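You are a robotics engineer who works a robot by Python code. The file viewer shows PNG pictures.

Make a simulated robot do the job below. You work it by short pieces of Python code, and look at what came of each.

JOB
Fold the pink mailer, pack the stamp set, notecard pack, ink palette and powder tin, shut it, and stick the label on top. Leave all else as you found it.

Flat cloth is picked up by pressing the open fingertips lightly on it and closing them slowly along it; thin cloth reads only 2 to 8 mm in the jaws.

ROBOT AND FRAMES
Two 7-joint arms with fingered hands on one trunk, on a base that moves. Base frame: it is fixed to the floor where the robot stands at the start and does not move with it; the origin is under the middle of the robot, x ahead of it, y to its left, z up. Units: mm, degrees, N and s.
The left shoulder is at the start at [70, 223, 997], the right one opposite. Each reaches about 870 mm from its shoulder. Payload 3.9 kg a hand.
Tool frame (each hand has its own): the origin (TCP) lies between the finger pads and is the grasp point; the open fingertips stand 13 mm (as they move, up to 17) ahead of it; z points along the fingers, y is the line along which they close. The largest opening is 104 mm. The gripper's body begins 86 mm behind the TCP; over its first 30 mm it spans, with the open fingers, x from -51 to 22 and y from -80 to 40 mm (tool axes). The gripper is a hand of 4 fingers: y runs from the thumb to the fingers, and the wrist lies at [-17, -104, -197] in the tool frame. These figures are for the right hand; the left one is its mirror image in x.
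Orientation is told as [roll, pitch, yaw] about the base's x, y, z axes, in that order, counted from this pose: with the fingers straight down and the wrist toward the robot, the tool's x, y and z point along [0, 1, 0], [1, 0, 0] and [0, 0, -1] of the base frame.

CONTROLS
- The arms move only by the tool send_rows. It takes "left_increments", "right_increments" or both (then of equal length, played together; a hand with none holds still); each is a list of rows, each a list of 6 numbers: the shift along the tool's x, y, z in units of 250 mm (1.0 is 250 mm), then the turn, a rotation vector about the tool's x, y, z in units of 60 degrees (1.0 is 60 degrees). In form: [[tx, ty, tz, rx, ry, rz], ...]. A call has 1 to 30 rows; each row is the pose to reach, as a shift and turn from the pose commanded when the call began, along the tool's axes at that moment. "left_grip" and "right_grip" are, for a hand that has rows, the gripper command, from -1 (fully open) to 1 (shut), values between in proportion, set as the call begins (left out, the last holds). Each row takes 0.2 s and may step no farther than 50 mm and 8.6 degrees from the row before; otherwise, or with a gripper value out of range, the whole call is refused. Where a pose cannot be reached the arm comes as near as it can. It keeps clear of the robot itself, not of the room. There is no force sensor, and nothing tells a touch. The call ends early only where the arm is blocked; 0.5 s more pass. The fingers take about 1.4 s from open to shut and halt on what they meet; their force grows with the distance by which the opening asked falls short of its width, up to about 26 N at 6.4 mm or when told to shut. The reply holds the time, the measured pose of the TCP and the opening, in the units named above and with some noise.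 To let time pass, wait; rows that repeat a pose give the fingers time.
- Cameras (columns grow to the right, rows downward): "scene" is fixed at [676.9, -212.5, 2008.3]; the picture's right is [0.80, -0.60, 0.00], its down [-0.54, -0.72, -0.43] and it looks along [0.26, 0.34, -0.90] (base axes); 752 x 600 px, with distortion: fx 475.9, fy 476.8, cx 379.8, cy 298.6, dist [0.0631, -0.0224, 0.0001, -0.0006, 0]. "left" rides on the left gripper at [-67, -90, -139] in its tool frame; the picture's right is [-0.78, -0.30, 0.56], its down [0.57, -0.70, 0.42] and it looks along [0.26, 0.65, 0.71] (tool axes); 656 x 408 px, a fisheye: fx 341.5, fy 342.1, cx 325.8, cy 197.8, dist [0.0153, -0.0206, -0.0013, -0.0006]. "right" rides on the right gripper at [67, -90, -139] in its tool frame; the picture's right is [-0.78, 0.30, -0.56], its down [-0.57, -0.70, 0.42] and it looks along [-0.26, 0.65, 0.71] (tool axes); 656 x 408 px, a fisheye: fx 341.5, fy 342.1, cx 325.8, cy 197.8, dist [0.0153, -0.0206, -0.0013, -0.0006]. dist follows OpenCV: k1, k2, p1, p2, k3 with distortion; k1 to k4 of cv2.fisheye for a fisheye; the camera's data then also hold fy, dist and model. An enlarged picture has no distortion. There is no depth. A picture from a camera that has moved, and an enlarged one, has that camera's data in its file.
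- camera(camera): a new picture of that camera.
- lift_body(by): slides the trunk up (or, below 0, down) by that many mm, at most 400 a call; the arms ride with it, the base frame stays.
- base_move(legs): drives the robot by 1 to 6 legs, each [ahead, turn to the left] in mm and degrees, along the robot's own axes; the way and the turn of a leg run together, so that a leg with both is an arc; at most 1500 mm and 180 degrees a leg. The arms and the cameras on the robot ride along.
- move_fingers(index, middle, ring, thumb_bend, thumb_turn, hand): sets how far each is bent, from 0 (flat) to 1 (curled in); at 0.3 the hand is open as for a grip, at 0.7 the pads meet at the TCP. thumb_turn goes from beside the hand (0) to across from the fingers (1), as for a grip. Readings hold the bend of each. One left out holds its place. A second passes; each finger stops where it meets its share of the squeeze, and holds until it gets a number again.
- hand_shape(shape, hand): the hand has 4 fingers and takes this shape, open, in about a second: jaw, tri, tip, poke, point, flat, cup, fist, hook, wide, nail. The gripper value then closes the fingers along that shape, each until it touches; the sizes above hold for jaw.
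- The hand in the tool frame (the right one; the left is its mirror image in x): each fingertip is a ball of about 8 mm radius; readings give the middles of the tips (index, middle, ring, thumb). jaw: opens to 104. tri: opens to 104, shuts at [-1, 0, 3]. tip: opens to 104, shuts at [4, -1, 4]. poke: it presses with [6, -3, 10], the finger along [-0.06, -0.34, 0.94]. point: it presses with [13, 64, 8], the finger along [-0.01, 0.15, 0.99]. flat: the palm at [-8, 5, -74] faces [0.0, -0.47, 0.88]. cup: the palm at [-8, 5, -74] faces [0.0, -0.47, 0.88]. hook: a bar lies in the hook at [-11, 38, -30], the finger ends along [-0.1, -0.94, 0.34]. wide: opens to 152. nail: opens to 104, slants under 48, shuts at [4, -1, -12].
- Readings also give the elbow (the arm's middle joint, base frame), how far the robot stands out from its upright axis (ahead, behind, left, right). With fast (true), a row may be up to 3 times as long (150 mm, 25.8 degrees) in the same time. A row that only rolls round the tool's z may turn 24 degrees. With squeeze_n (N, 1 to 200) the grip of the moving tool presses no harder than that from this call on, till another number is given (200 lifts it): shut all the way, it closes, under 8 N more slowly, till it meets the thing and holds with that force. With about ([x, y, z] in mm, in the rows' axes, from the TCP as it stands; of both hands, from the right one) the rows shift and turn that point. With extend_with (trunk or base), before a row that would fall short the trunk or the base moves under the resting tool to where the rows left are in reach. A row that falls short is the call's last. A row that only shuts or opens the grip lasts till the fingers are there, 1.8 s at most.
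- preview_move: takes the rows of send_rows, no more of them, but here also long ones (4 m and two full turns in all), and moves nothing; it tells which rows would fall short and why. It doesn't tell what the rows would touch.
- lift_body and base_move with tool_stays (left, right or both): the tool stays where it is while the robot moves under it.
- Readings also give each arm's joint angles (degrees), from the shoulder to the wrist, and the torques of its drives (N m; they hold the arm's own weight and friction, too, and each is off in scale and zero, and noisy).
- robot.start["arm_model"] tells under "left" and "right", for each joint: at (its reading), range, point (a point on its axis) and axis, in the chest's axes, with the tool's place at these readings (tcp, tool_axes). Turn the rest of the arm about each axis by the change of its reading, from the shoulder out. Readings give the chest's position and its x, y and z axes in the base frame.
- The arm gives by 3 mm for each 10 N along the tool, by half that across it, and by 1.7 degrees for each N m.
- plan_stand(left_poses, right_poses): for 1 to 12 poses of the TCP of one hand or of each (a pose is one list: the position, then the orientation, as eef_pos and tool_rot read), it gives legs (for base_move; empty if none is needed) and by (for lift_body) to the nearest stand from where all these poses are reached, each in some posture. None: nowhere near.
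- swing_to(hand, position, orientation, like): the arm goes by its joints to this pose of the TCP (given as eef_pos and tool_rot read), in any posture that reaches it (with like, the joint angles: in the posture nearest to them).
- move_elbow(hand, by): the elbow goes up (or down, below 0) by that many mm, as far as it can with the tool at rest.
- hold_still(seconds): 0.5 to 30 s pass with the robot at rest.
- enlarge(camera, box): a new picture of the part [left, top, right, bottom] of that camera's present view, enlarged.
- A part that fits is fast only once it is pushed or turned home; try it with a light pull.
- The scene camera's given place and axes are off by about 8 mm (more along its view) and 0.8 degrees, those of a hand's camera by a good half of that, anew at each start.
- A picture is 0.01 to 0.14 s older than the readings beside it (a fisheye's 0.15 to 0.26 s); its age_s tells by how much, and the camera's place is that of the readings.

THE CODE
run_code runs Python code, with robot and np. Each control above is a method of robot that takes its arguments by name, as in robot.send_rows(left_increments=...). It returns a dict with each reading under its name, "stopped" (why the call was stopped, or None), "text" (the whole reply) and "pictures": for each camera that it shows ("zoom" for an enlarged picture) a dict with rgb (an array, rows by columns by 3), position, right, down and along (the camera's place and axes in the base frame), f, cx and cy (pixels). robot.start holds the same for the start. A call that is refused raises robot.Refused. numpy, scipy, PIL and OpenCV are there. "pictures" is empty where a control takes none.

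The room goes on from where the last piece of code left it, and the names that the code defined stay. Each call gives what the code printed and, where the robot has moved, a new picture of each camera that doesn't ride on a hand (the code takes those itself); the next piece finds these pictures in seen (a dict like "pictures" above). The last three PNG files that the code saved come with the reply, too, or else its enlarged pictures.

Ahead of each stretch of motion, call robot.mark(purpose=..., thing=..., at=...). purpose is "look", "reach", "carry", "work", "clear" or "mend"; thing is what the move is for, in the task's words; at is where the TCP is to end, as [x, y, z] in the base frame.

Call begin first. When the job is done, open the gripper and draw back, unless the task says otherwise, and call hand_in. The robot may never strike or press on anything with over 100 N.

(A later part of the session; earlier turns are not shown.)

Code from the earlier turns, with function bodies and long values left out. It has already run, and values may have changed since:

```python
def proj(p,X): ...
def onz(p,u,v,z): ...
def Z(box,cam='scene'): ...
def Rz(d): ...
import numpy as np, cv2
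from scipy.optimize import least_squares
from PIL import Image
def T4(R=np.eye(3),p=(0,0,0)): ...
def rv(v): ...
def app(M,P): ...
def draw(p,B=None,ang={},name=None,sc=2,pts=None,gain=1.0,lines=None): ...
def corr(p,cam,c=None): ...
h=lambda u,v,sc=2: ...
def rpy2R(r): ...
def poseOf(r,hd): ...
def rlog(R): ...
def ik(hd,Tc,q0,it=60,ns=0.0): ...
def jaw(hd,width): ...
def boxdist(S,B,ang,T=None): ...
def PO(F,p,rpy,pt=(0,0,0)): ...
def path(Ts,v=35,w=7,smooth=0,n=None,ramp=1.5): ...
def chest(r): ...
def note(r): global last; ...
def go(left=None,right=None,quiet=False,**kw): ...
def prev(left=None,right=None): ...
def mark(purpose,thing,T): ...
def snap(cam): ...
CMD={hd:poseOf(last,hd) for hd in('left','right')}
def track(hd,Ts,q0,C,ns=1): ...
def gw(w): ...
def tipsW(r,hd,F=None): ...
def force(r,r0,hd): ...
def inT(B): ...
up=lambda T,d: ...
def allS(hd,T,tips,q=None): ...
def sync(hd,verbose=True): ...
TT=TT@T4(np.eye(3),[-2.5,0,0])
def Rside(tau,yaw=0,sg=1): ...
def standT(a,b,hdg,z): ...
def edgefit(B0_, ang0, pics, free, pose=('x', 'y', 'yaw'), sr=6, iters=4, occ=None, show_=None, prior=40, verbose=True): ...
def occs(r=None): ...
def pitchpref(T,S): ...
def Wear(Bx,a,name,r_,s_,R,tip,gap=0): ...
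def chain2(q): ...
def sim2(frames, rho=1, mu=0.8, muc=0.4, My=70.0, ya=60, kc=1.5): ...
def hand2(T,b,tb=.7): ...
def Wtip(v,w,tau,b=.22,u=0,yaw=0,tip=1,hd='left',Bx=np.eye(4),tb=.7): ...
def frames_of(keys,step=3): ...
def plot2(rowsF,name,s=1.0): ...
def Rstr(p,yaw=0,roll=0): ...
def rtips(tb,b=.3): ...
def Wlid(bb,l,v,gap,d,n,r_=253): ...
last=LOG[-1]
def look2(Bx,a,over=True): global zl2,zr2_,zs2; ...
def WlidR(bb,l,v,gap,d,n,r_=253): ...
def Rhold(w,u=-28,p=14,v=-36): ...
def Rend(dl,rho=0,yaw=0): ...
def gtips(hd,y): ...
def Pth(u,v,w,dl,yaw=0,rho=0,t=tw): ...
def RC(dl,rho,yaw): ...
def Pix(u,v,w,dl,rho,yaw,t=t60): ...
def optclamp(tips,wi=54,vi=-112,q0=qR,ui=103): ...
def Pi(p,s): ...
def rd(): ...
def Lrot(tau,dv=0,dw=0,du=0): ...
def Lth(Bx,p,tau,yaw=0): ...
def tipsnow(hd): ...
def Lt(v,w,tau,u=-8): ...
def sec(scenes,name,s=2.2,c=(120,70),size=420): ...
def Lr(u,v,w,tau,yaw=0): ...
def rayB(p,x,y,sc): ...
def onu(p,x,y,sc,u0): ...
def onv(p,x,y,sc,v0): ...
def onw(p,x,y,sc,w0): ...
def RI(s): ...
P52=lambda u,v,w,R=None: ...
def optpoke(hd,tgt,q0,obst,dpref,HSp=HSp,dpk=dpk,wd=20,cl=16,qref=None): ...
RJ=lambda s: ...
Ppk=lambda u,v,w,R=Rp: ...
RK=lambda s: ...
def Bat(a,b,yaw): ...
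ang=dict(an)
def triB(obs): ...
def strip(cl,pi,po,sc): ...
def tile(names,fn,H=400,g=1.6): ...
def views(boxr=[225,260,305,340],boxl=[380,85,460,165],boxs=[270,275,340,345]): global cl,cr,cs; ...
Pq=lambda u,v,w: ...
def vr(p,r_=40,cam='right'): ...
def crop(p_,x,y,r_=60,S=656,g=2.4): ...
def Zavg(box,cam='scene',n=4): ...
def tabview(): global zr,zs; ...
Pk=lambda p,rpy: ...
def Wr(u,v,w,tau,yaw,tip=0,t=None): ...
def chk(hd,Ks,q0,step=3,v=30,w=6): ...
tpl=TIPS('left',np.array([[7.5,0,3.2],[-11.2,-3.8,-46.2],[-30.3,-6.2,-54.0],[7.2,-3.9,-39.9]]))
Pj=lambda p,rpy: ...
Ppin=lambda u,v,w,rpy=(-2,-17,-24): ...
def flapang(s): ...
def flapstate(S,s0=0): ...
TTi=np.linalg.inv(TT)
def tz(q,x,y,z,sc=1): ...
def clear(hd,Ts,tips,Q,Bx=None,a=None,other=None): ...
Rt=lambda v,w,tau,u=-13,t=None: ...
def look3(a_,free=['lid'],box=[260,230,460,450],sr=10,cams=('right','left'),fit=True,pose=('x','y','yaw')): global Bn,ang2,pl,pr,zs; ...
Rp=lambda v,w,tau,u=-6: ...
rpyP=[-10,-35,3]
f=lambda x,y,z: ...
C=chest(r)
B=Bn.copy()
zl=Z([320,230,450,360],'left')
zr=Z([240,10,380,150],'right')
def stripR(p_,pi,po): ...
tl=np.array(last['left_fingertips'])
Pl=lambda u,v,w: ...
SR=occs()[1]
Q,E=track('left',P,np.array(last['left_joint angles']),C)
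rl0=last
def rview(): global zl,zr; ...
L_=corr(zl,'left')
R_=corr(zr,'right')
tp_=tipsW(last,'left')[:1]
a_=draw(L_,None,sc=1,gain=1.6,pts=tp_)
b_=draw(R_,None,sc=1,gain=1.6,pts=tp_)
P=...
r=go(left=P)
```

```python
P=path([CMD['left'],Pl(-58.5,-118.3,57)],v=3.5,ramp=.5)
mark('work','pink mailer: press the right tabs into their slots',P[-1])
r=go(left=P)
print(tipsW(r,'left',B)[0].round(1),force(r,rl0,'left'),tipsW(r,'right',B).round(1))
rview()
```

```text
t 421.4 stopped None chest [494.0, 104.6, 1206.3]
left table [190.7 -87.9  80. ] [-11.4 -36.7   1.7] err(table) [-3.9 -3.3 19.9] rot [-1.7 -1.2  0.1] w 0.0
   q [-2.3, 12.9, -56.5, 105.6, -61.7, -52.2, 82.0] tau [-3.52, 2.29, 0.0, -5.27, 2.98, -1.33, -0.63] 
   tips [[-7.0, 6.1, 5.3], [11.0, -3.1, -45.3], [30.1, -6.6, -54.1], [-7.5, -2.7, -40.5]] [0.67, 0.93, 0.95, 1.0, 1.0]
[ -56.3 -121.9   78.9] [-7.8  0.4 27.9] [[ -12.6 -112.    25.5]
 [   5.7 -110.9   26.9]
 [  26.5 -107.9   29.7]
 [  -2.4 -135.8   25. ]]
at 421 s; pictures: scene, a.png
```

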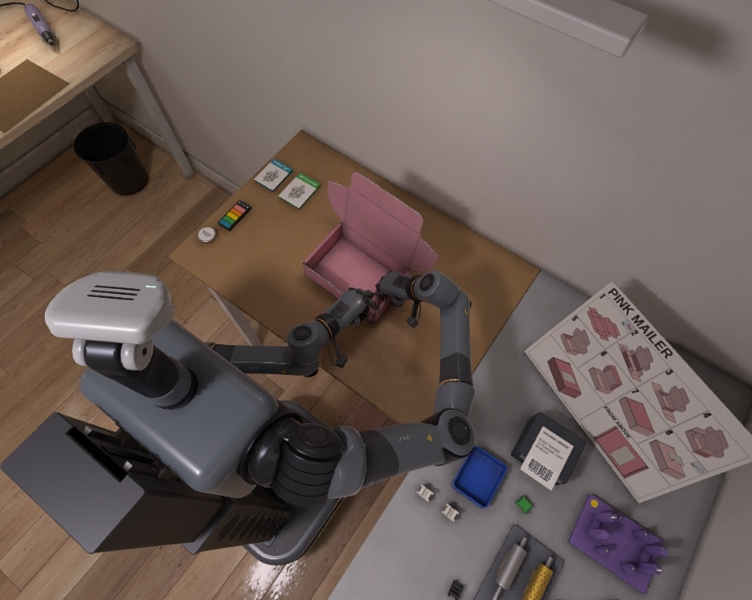

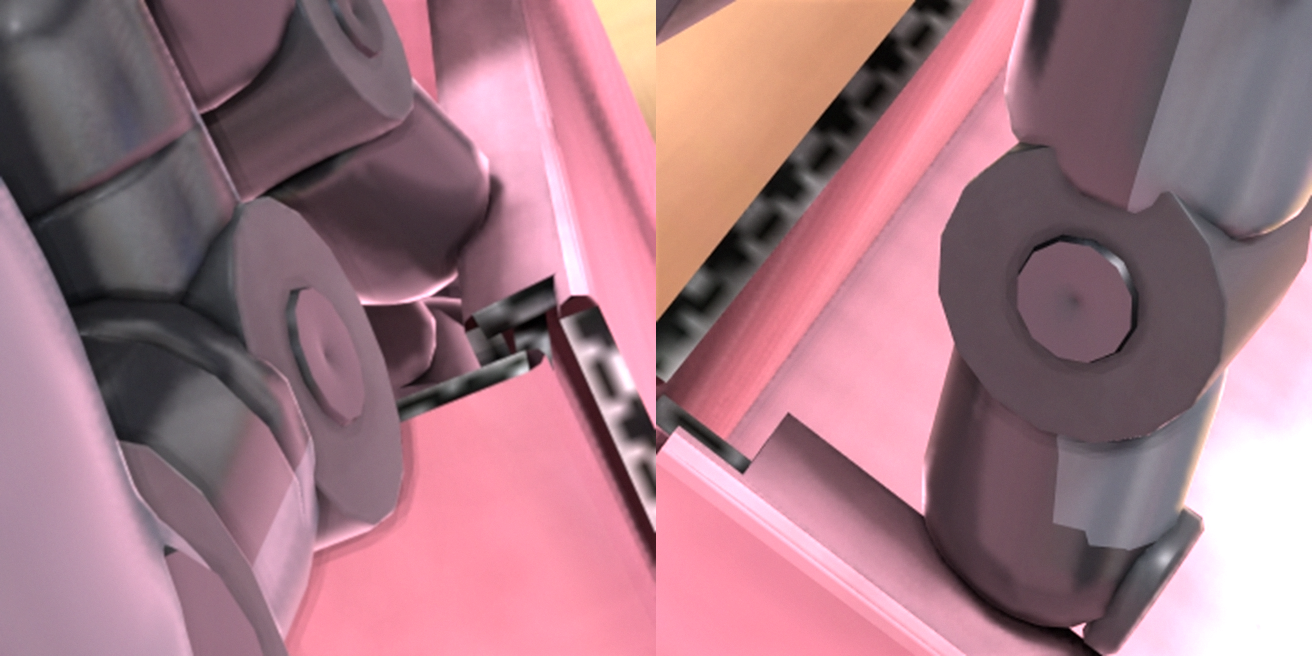

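```python
stripR(corr(zl,'left'),(474,315),(554,274))
P=path([CMD['left'],Pl(-58,-114,66),Pl(-58,-114,82)],v=4,ramp=.5)+path([Pl(-58,-114,82),Pl(-66,-100,110)],v=14,ramp=.5)
mark('clear','pink mailer: right wall',P[-1])
r=go(left=P)
zl0=Z(vr([-70,-117,76],40,'left'),'left')
r=go(right=[CMD['right']]*3,right_grip=gw(30),squeeze_n=200);print(tipsW(r,'right',B).round(1))
rview();tile([zl0,zl],'b.png',H=656,g=1.6)
pl=snap('left');Image.fromarray(pl['rgb']).resize((1312,816),Image.LANCZOS).save('c.png')
```

```text
[ -76.  -126.7   74.7] [ -76.  -132.4   74.9] phi -1.6
t 424.0 stopped None chest [497.0, 104.0, 1207.8]
left table [186.9 -66.  114.9] [ -9.9 -35.1   1.1] err(table) [-0.8  0.1  1.8] rot [-0.1 -0.1  0.3] w 0.0
   q [-3.8, 14.0, -55.5, 115.0, -55.1, -56.2, 71.3] tau [6.0, -4.06, 1.27, 8.83, -1.17, 0.47, 0.14] 
   tips [[-7.2, -0.1, 2.7], [11.0, -3.1, -45.3], [30.1, -6.6, -54.1], [-6.6, -3.8, -39.3]] [0.71, 0.93, 0.95, 1.0, 1.0]
t 425.8 stopped None chest [497.2, 104.2, 1207.8]
right table [ 253.  -100.8   29.5] [ 0.2 -4.1 90.3] err(table) [ 1.8 -0.8  0.5] rot [0.  0.5 0.1] w 31.3
   q [41.0, 43.1, -50.5, 73.4, -79.5, 61.5, 106.6] tau [19.52, 6.69, 11.43, 2.9, 1.54, -0.16, 0.03] 
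   tips [[8.7, 23.0, 4.1], [-10.7, 23.4, 3.9], [-30.6, 23.0, -0.4], [0.0, -23.1, 3.1]] [0.58, 0.58, 0.59, 0.58, 1.0]
[[ -10.8 -102.6   25.4]
 [   8.6 -101.6   25.5]
 [  28.5 -101.6   29.7]
 [  -0.6 -148.3   23.1]]
at 426 s; pictures: scene, a.png, b.png, c.png
```

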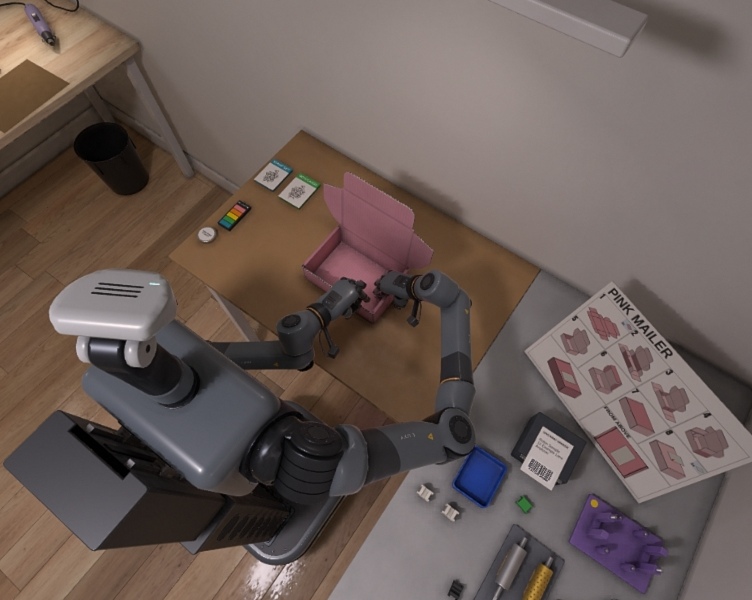

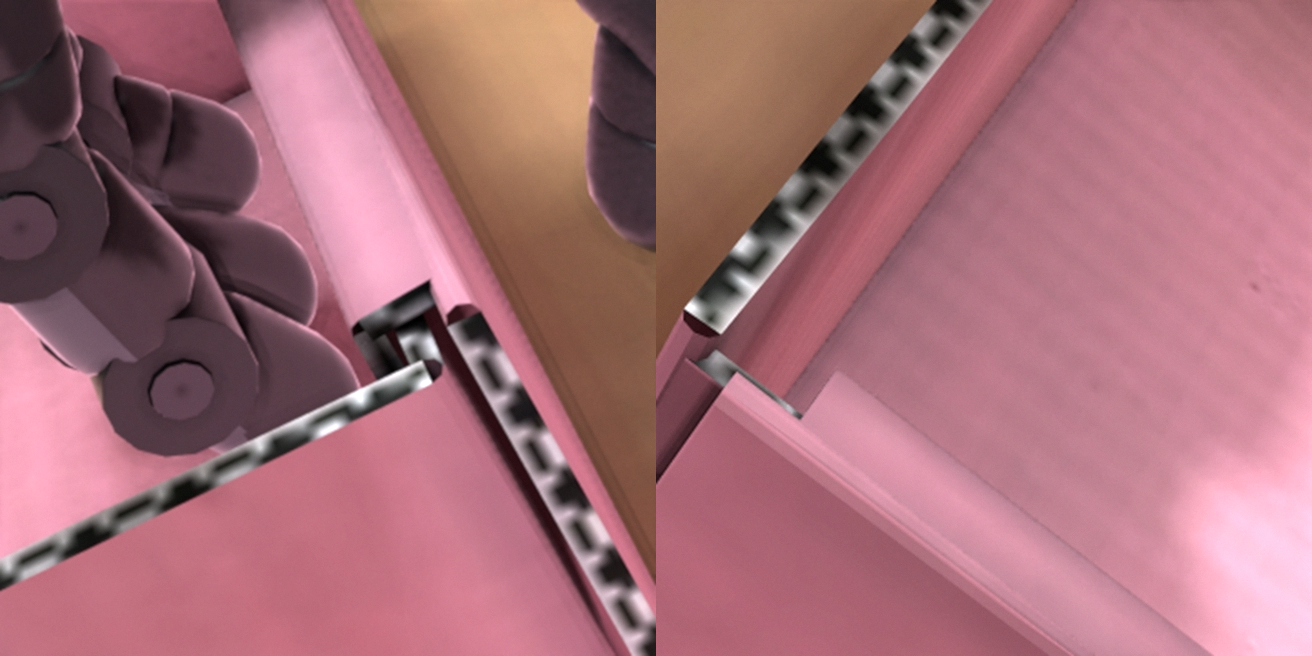

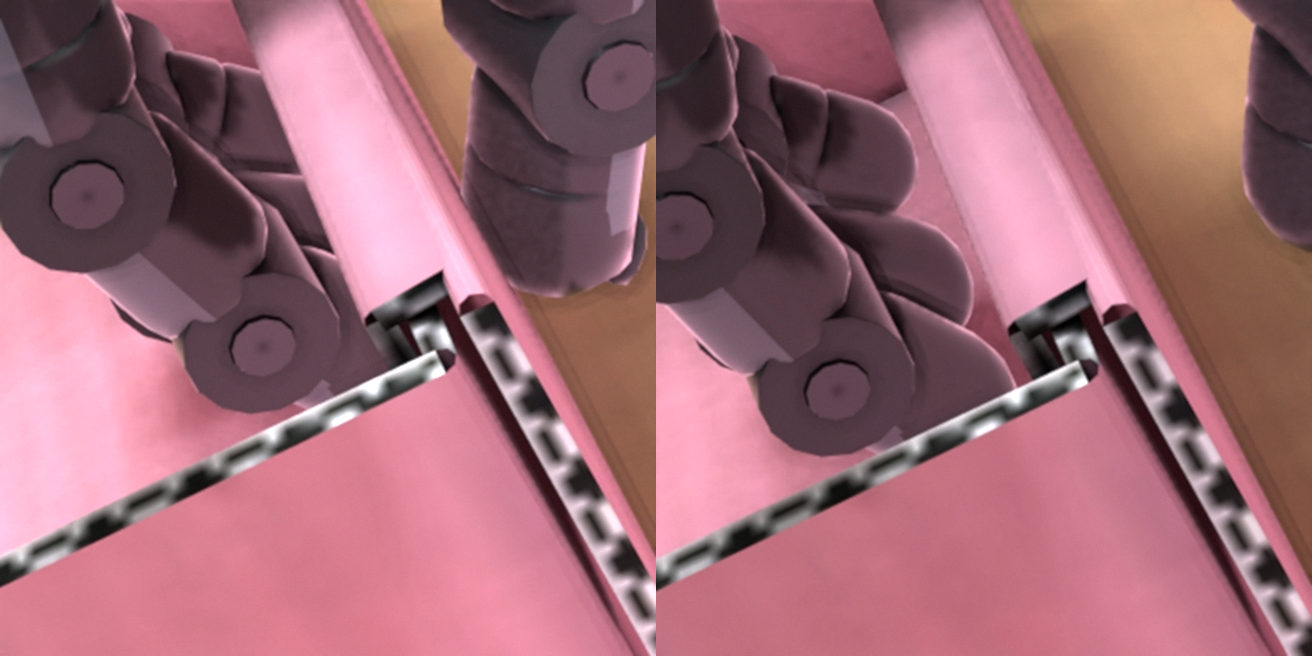

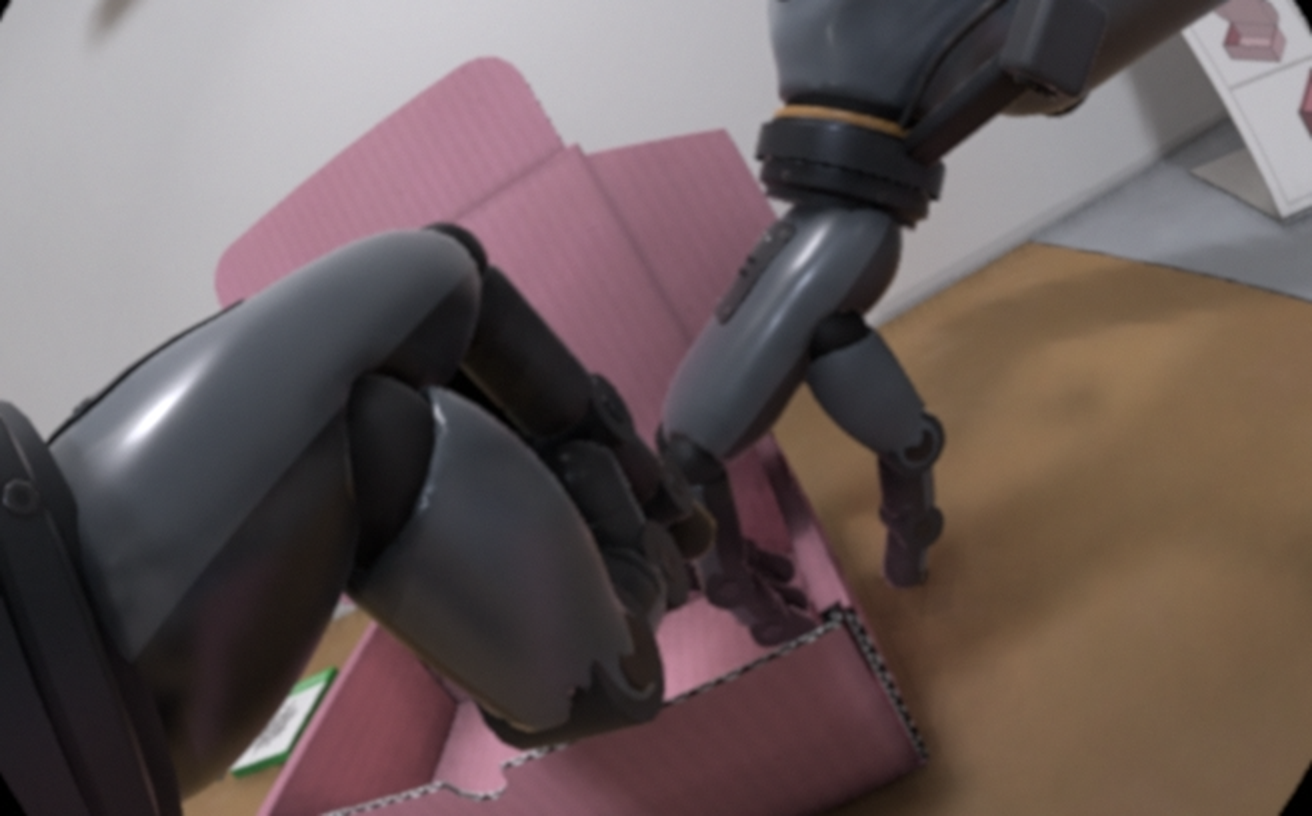

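```python
zA=Zavg([250,152,326,213],n=2);zB=Zavg([190,195,256,248],n=2)
Image.fromarray(np.clip(zA['rgb']*1.4,0,255).astype(np.uint8)).resize((1504,int(zA['rgb'].shape[0]*2)),Image.BICUBIC).save('a.png')
Image.fromarray(np.clip(zB['rgb']*1.6,0,255).astype(np.uint8)).resize((1504,int(zB['rgb'].shape[0]*2)),Image.BICUBIC).save('b.png')
print(zA['rgb'].shape,zB['rgb'].shape)
```

```text
(599, 752, 3) (599, 752, 3)
at 426 s; pictures: a.png, b.png
```

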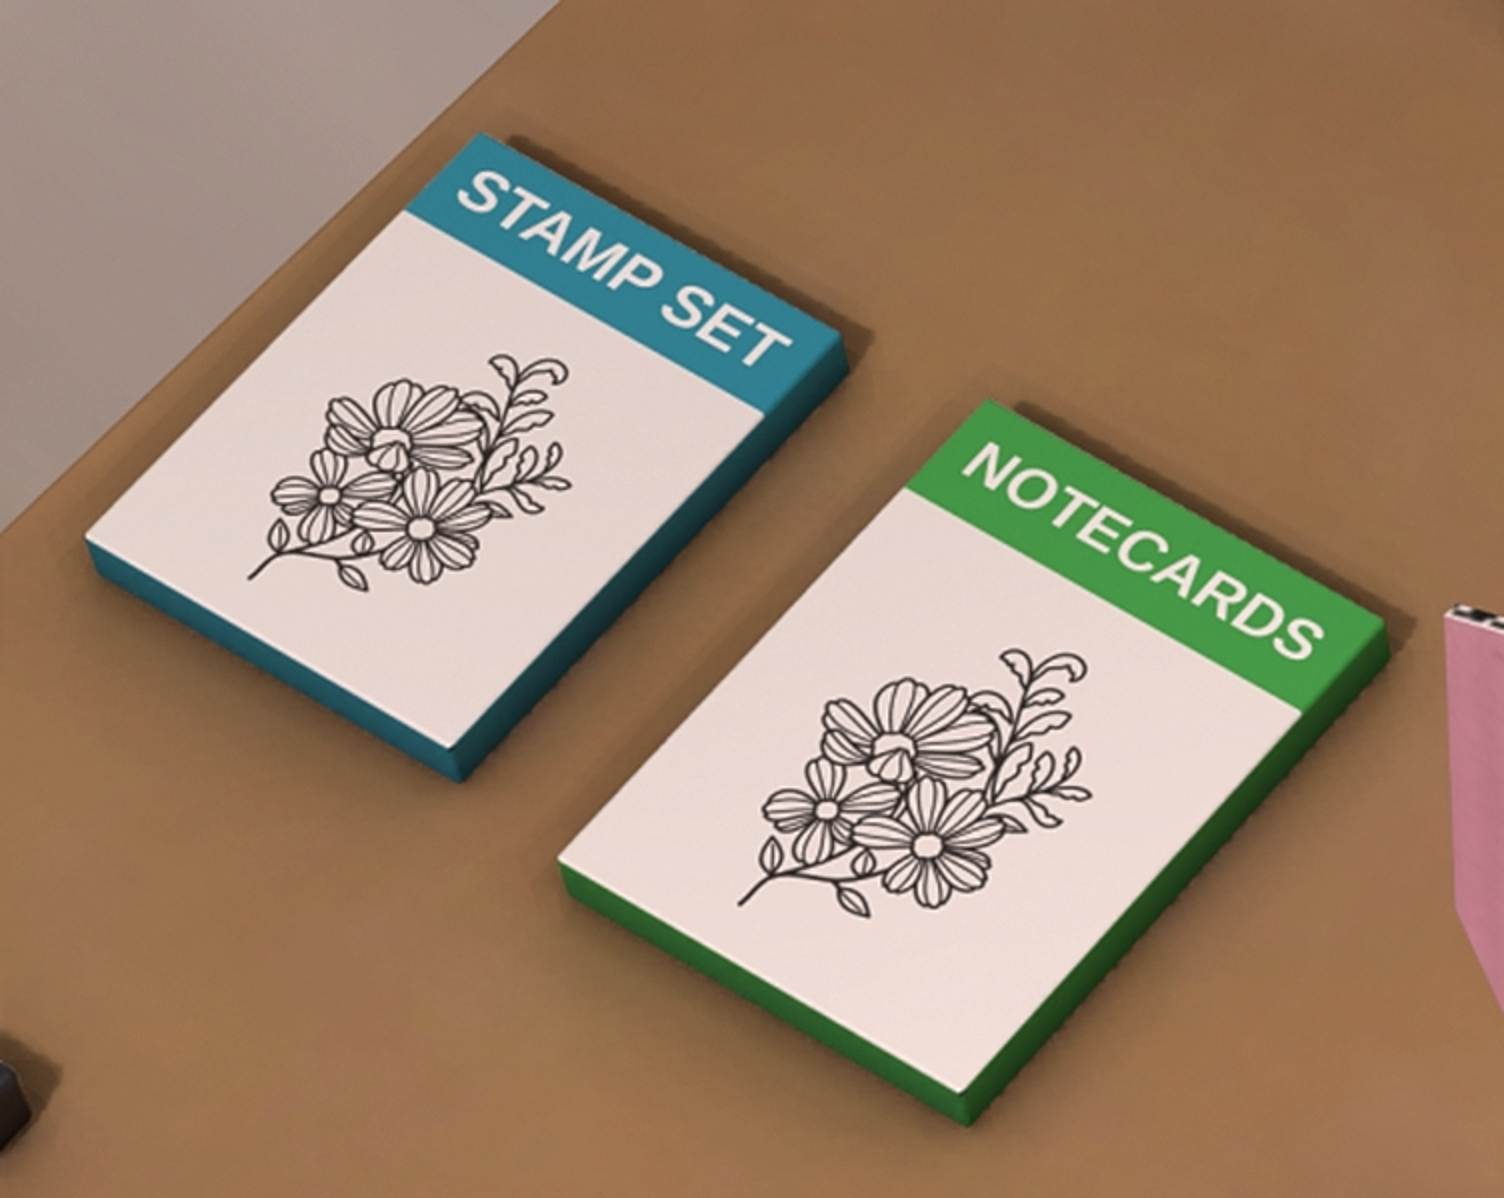

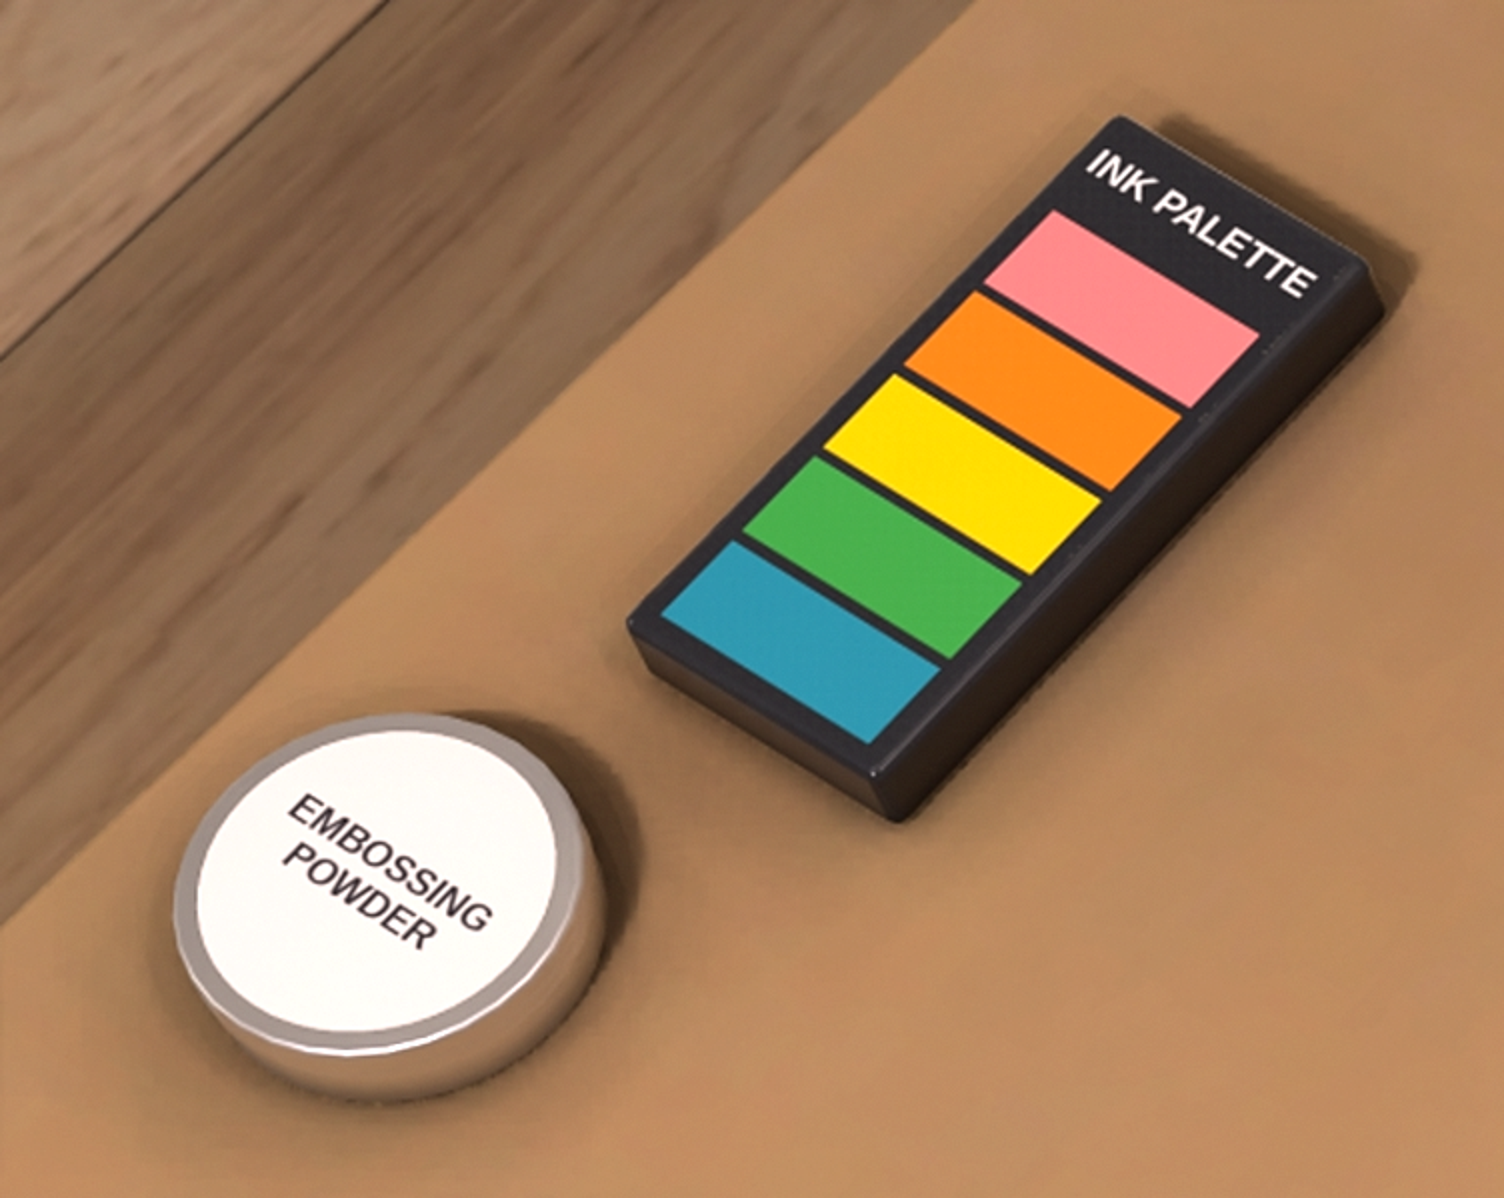

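```python
def fitcub(p_,top,bot,x0,sc=2):
    q=corr(p_,'scene');sg=np.array([(1,1),(1,-1),(-1,-1),(-1,1)])
    def pts(x,z): return app(TT@T4(Rz(x[2]),[x[0],x[1],0]),np.c_[sg*[x[3]/2,x[4]/2],np.full(4,z)])
    def res(x):
        o=[(proj(q,pts(x,x[5]))-[h(*p__,sc) for p__ in top]).ravel()]
        for i,p__ in bot.items(): o.append(proj(q,pts(x,0))[i]-h(*p__,sc))
        return np.concatenate(o)
    s=least_squares(res,x0);print(s.x.round(1),np.abs(s.fun).max().round(1));return s.x
it={}
it['stamp']=fitcub(zA,[(481,130),(842,334),(452,750),(84,538)],{1:(851,368),2:(461,785),3:(97,575)},[403,447,0,100,75,12])
it['cards']=fitcub(zA,[(989,398),(1385,620),(962,1095),(556,858)],{1:(1392,654),2:(969,1129),3:(566,896)},[403,343,0,108,80,12])
it['pal']=fitcub(zB,[(1117,111),(1370,261),(876,777),(623,623)],{1:(1388,313),2:(900,827),3:(648,674)},[220,443,0,100,47,15])
q=corr(zB,'scene')
def rim(x,z,pp):
    P_=np.array([app(TTi,onz(q,*h(*p__,2),800+z)) for p__ in pp]);return np.hypot(P_[:,0]-x[0],P_[:,1]-x[1])-x[2]
s=least_squares(lambda x:np.r_[rim(x,x[3],[(174,905),(410,712),(584,860),(350,1057),(240,775),(520,985),(215,1005),(540,760)]),rim(x,0,[(385,1104),(520,1050),(600,950),(280,1078)])],[122,462,27,18]);print(s.x.round(1),s.fun.round(1));it['tin']=s.x
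zs=Z([270,160,470,380]);Bn,ang2=edgefit(B,dict(ang,rR=96,iR=84),[(zs,'scene')],['lid'],sr=10,iters=5,occ=occs())[:2];print(inT(Bn))
```

```text
[397.2 453.8   2.2  99.   74.4   8.7] 0.8
[398.9 349.7   2.1 108.9  79.4   8.8] 1.0
[213.  446.4   2.1  98.5  43.9  11.6] 1.3
[115.3 464.5  26.2  10.9] [-0.1 -0.   0.3  0.2  0.1 -0.3 -0.2  0.   0.6 -0.5 -0.  -0. ]
[138] med 0.33 {'x': (-1.3, 1.3), 'y': (-1.9, 0.5), 'yaw': (1.1, 0.3), 'lid': (-3.1, 0.4)}
(array([256.6,  22.8,   1.7]), array([ 0. ,  0. , -0.5]))
at 426 s; pictures: 810_zoom.png
```

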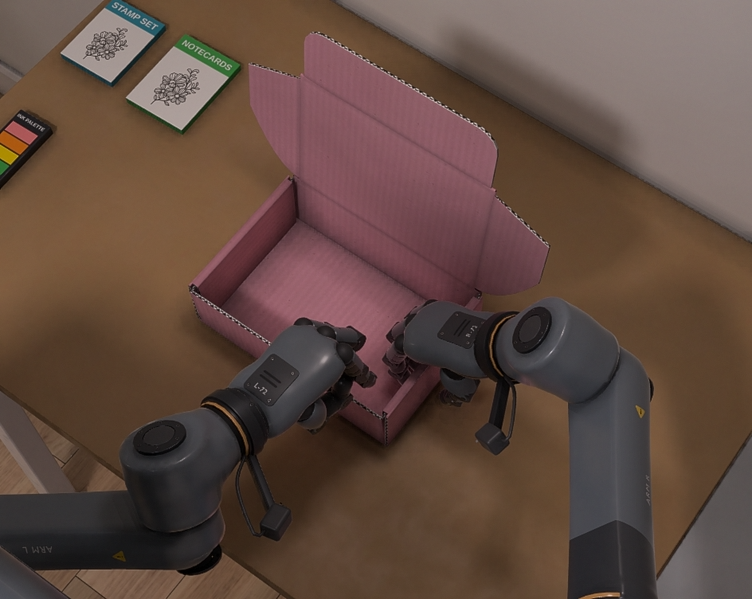

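```python
B=Bn.copy();Bi=np.linalg.inv(B);ang.update(rR=96,iR=84,F=87);C=chest(last)
qL=np.array(last['left_joint angles']);qR=np.array(last['right_joint angles'])
def wtips(wd): return gtips('left',wd/2+8)
def Tit(nm,z,dx=3):
    x=it[nm];yaw=x[2] if nm!='tin' else 10.
    return TT@T4(Rz(yaw),[x[0],x[1],z])@T4(rpy2R([0,-1.2,0]))@T4(np.eye(3),[-dx,0,0])
def Tbx(u,v,z,yaw=-90,dx=3): return B@T4(Rz(yaw),[u,v,z])@T4(rpy2R([0,-1.2,0]))@T4(np.eye(3),[-dx,0,0])
PT=lambda p,rpy:PO(TT,p,rpy)
K=[CMD['left'],PT([175,60,135],[-6,-25,0]),PT([215,270,125],[0,-12,2]),Tit('stamp',70),Tit('stamp',10)]
D_=path(K,v=35,smooth=1,ramp=0);Q,E=track('left',D_,qL,C);print(E.max().round(1),Q[-1].round(0));clear('left',D_,tpl,Q)
q=Q[-1]
for nm,wd,(u,v,z) in (('stamp',99,(5,-24,10.5)),('cards',109,(5,-24,19)),('pal',98.5,(5,-24,28)),('tin',52,(5,62,10.5))):
    yaw=-90 if nm!='tin' else -12
    q=ik('left',np.linalg.inv(C)@Tit(nm,10),q,ns=1)[0]
    K=[Tit(nm,10),Tit(nm,50),PT([255,250,115],[0,-2,yaw/2]),Tbx(u-5,v+25,110,yaw),Tbx(u,v,80,yaw),Tbx(u,v,z,yaw)]
    D_=path(K,v=35,smooth=1,ramp=0);Q,E=track('left',D_,q,C);print(nm,E.max().round(1),Q[0].round(0),Q[-1].round(0))
    clear('left',D_[:-1],wtips(wd),Q[:-1])
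    S=allS('left',D_[-1],wtips(wd+10),Q[-1]);D=boxdist(S,B,ang);print('   ',sorted((round(D[n].min()),n,int(D[n].argmin())) for n in D)[:5])
    q=track('left',D_[::-1],Q[-1],C)[0][-1]
```

```text
0.0 [ 31.  46. -20.  59.  51. -47.   2.]
left box 37 ('F', 0, 0) table -1 clutter 367 other 999 jm 6
stamp 0.0 [ 30.  49. -19.  66.  51. -51.   3.] [ 37.  32. -43.  90.  76. -68. -48.]
left box 13 ('iR', 16, 16) table 31 clutter 439 other 999 jm 30
    [(1, 'base', 0), (10, 'iR', 16), (13, 'eBR', 16), (16, 'sR', 16), (18, 'rR', 14)]
cards 0.0 [ 27.  45. -24.  79.  39. -54.  21.] [ 38.  34. -44.  91.  77. -68. -47.]
left box 10 ('iR', 15, 16) table 34 clutter 436 other 999 jm 30
    [(6, 'iR', 16), (9, 'eBR', 16), (11, 'rR', 14), (12, 'sR', 16), (13, 'base', 3)]
pal 0.0 [-14.  67.  -4. 109.  49. -44.  22.] [ 41.  37. -47.  93.  81. -66. -46.]
left box 16 ('rR', 15, 16) table 31 clutter 442 other 999 jm 28
    [(10, 'iR', 16), (13, 'rR', 14), (14, 'eBR', 16), (16, 'sR', 16), (19, 'base', 0)]
tin 0.0 [-41.  68.   9. 121.  39. -38.  37.] [ 22.  43. -50. 111.  15. -62.  51.]
left box 11 ('lid', 14, 14) table 30 clutter 510 other 999 jm 17
    [(-1, 'base', 0), (6, 'B', 14), (16, 'iL', 46), (16, 'rL', 46), (18, 'lid', 21)]
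at 426 s; pictures: none, as the robot has not moved
```

```python
Tpre=Tit('stamp',62)
PL=path([CMD['left'],PT([200,50,135],[-6,-25,0]),PT([245,270,115],[0,-10,2]),Tpre],v=42,smooth=1.5)
Tpark=PO(B,[10,-215,190],Rside(8,0,-1))
PR=[CMD['right']]*2+path([CMD['right'],up(CMD['right'],70),Tpark],v=30,smooth=1)
Q,E=track('left',PL,qL,C);Qr,Er=track('right',PR,qR,C);print(len(PL),len(PR),E.max(),Er.max())
SRs=[allS('right',PR[min(i,len(PR)-1)],jaw('right',31),Qr[min(i,len(PR)-1)]) for i in range(len(PL))]
o=clear('left',PL,tpl,Q,other=SRs);o2=clear('right',PR,jaw('right',31),Qr)
t_=prev(left=PL,right=PR);assert o[0]>15 and o[3]>15 and o2[0]>2 and 'every row' in t_
mark('reach','stamp set',Tit('stamp',10))
r=go(left=PL,right=PR)
r=note(robot.hand_shape(shape='wide',hand='left'));print(r['left_fingertips'],r['left_gripper_width'])
def itlines(nm):
    x=it[nm]
    if nm=='tin': return [app(TT,[[x[0]+x[2]*np.cos(a),x[1]+x[2]*np.sin(a),x[3]] for a in np.linspace(0,2*np.pi,24,endpoint=False)])]
    return [app(TT@T4(Rz(x[2]),[x[0],x[1],0]),np.c_[np.array([(1,1),(1,-1),(-1,-1),(-1,1)])*[x[3]/2,x[4]/2],np.full(4,x[5])])]
zl=Z([120,60,460,400],'left');draw(corr(zl,'left'),None,name='a.png',sc=1.6,gain=1.1,lines=itlines('stamp')+itlines('cards'),pts=tipsW(r,'left'))
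```

```text
16 11 0.00010444165347911938 1.7797333208600502e-06
left box 35 ('F', 0, 0) table 51 clutter 348 other 31 jm 10
right box 6 ('iR', 3, 0) table 17 clutter 182 other 999 jm 39
every row is in reach
t 429.6 stopped None chest [497.1, 104.3, 1208.2]
left table [402.7 450.5  66.4] [ 0.2 -1.3  2.1] err(table) [ 5.4 -0.3  4.4] rot [-0.1  0.2  0.2] w 0.0
   q [31.4, 48.9, -16.9, 66.3, 50.0, -54.0, 4.2] tau [15.06, 11.28, 6.72, 6.08, -0.85, 0.77, 0.13] 
   tips [[-7.2, -0.1, 2.7], [11.0, -3.1, -45.3], [30.1, -6.6, -54.1], [-6.6, -3.8, -39.3]] [0.71, 0.93, 0.95, 1.0, 1.0]
right table [ 264.1 -192.1  190.3] [ 0.5 -7.9 89.6] err(table) [-0.4  0.2 -1.4] rot [ 0.1  0.5 -0.2] w 31.6
   q [44.5, 59.2, -39.2, 80.6, -66.4, 75.9, 108.5] tau [19.68, 9.8, 12.49, 1.5, 1.56, -0.18, 0.0] 
   tips [[8.7, 23.0, 4.1], [-10.7, 23.4, 3.9], [-30.6, 23.0, -0.4], [0.0, -23.7, 3.1]] [0.58, 0.58, 0.59, 0.58, 1.0]
[[-16.0, 81.0, -12.0], [10.8, 78.2, -10.1], [36.2, 73.8, -10.8], [-1.4, -69.4, -4.5]] 134.2
at 431 s; pictures: scene, a.png
```

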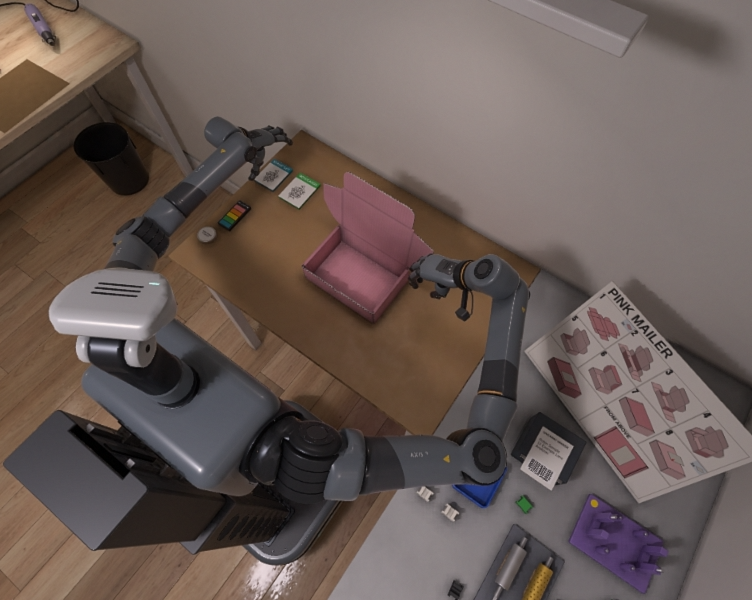

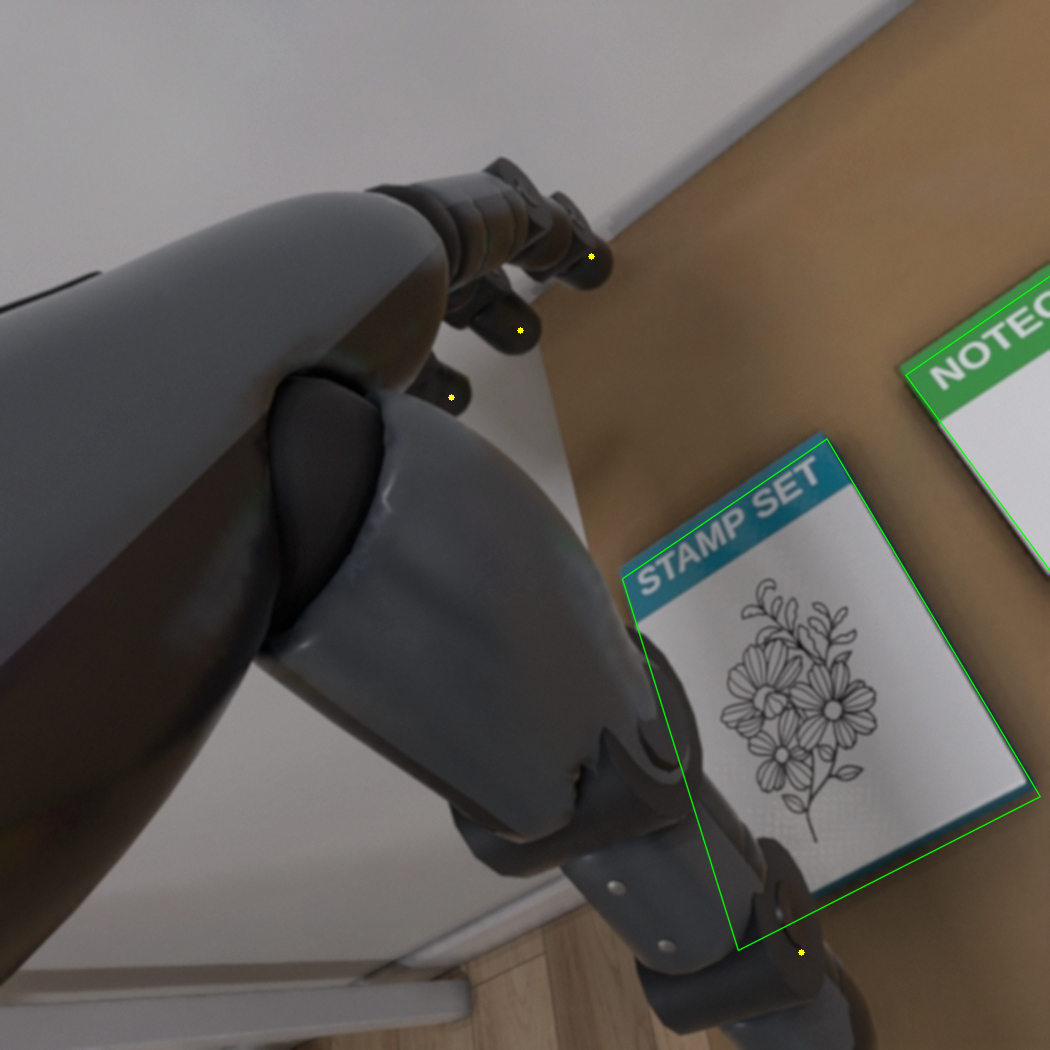

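```python
q=corr(zl,'left')
def onT(q,x,y,z,sc): return app(TTi,onz(q,*h(x,y,sc),800+z))
for nm,obs,idx in (('stamp',[(820,432),(1024,780),(620,570)],[1,2,0]),('cards',[(899,369)],[0])):
    Pm=app(TTi,itlines(nm)[0])[idx];Po=np.array([onT(q,*o_,8.7,1.6) for o_ in obs]);print(nm,(Po-Pm).round(1))
for i in range(3):
    Ts_=sync('left')
r=robot.camera(camera='left');print({k:v for k,v in r.items() if 'left_eef' in k or 'tips' in k})
print(app(TTi,poseOf(last,'left')[:3,3]),app(TTi,Ts_[:3,3]))
```

```text
stamp [[ 3.   0.8  0. ]
 [ 3.7  1.2  0. ]
 [ 2.9 -0.1  0. ]]
cards [[ 2.8  0.6 -0.1]]
left cmd vs old [1.8 1.6 8. ] [1.9 1.6 1.3] vs meas [-3.7  2.2  3.9] [2.  1.4 1.1] res 13.812417460287634
left cmd vs old [1.8 1.6 8. ] [1.9 1.6 1.3] vs meas [-3.7  2.2  3.9] [2.  1.4 1.1] res 13.812417460287634
left cmd vs old [1.8 1.6 8. ] [1.9 1.6 1.3] vs meas [-3.7  2.2  3.9] [2.  1.4 1.1] res 13.812417460287634
{}
[402.8 450.1  66.1] [399.1 452.4  70. ]
at 431 s; pictures: scene
```

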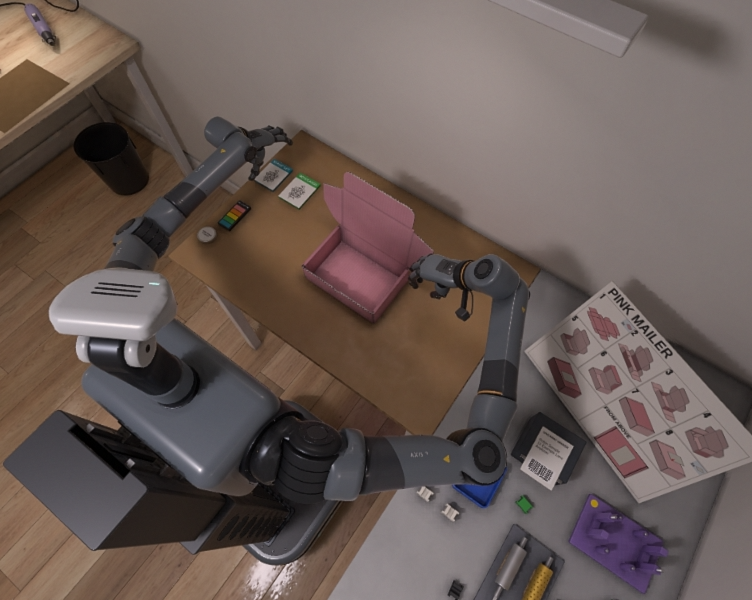

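```python
def sync2(hd,verbose=True):
    key=hd+' fingertips at the last pose, as now bent (base frame)';obs=[]
    offs=[[0,0,0,0,0,0],[.9213,.0507,-.3811,0,0,0],[-.4817,.8109,-.3313,0,0,0],[.1305,-.7311,-.7019,0,0,0],[-.6509,-.4415,-.8507,0,0,0],[.0113,.0217,-.1309,0,0,2.5],[.0313,-.0117,-.2309,2.5,0,0],[-.0213,.0317,-.1709,0,2.5,0],[.0413,.0117,-.3309,-1.5,1.,-1.5]]
    for o in offs:
        r=robot.preview_move(**{hd+'_increments':[o]})
        if key in r: obs.append((T4(rv(np.array(o[3:])*60),np.array(o[:3])*250),np.array(r[key],float)))
    def mk(x): return CMD[hd]@T4(rv(x[3:6]),x[:3])
    def res(x): return np.concatenate([(app(mk(x)@D,x[6:].reshape(4,3))-P_).ravel() for D,P_ in obs])
    s=least_squares(res,np.r_[np.zeros(6),np.ravel(last[hd+'_fingertips'])]);T=mk(s.x);Tm=poseOf(last,hd)
    if verbose: print(hd,len(obs),'cmd vs old',(TT[:3,:3].T@(T[:3,3]-CMD[hd][:3,3])).round(1),s.x[3:6].round(2),'vs meas',(TT[:3,:3].T@(T[:3,3]-Tm[:3,3])).round(1),rlog(Tm[:3,:3].T@T[:3,:3]).round(2),'res',np.abs(s.fun).max().round(2),'\n tips',s.x[6:].reshape(4,3).round(1).tolist())
    return T
Tl_=sync2('left');Tr_=sync2('right')
```

```text
left 9 cmd vs old [ 2.6 -0.6  1.5] [-0.2  0.1  0.2] vs meas [-2.9  0.  -2.6] [-0.1 -0.1  0.1] res 0.51 
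 tips [[-15.1, 83.0, -14.0], [10.9, 83.0, -13.0], [37.0, 83.2, -17.0], [-0.1, -82.9, -14.1]]
right 9 cmd vs old [ 1.1 -0.  -0.3] [-0.   0.5  0.1] vs meas [ 1.4 -0.3  1.2] [-0.1 -0.1  0.2] res 0.62 
 tips [[8.9, 23.2, 4.0], [-10.9, 23.1, 3.9], [-31.2, 23.0, 0.0], [-0.1, -24.1, 2.9]]
at 431 s; pictures: scene
```

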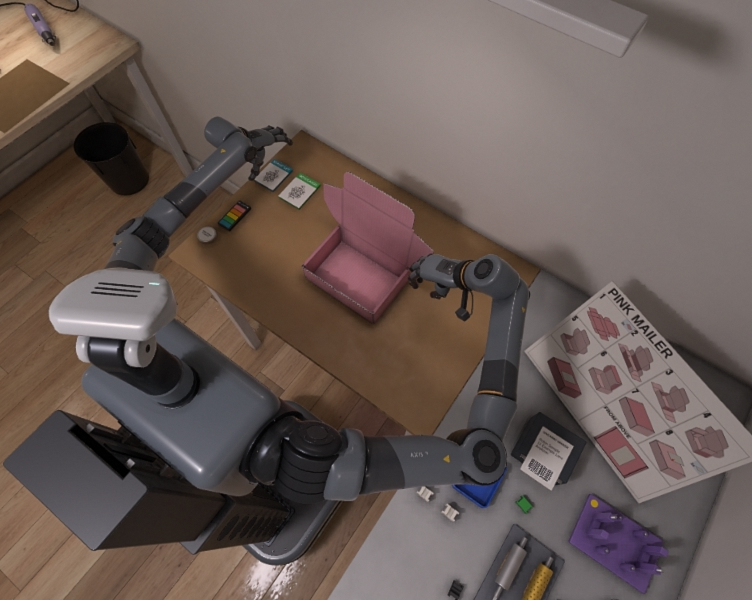

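```python
CMD['left']=Tl_;CMD['right']=Tr_
for nm in('stamp','cards'): it[nm][0]+=3.1;it[nm][1]+=.6
gww=lambda w:float(np.clip(1-2*w/152,-1,1))
sh=lambda T,d:T4(np.eye(3),TT[:3,:3]@np.array(d,float))@T
Tg=sh(Tit('stamp',10.5),[-2.5,0,-2.3])
r=go(left=path([CMD['left'],Tg],v=16,ramp=1.5),left_grip=gww(118))
print(tipsW(r,'left',TT).round(1))
zl=Z([120,60,460,400],'left');draw(corr(zl,'left'),None,name='a.png',sc=1.6,gain=1.3,lines=itlines('stamp')+itlines('cards'),pts=tipsW(r,'left'))
```

```text
t 432.4 stopped None chest [498.1, 105.0, 1206.6]
left table [398.9 450.4  14. ] [ 0.3 -2.2  2. ] err(table) [ 1.  -1.   5.8] rot [-1.   0.3  0.3] w 119.2
   q [30.5, 45.0, -18.4, 60.1, 48.9, -46.7, 1.4] tau [11.05, 10.48, 4.47, 4.16, -0.63, -0.18, 0.12] 
   tips [[-13.5, 65.8, -1.1], [11.2, 69.2, -1.0], [36.0, 67.5, -4.6], [-1.2, -66.8, -3.9]] [0.27, 0.25, 0.25, 0.05, 0.97]
[[465.1 439.1  17.6]
 [467.6 463.9  17.7]
 [464.9 488.6  21.4]
 [332.1 446.9  15.3]]
at 432 s; pictures: scene, a.png
```

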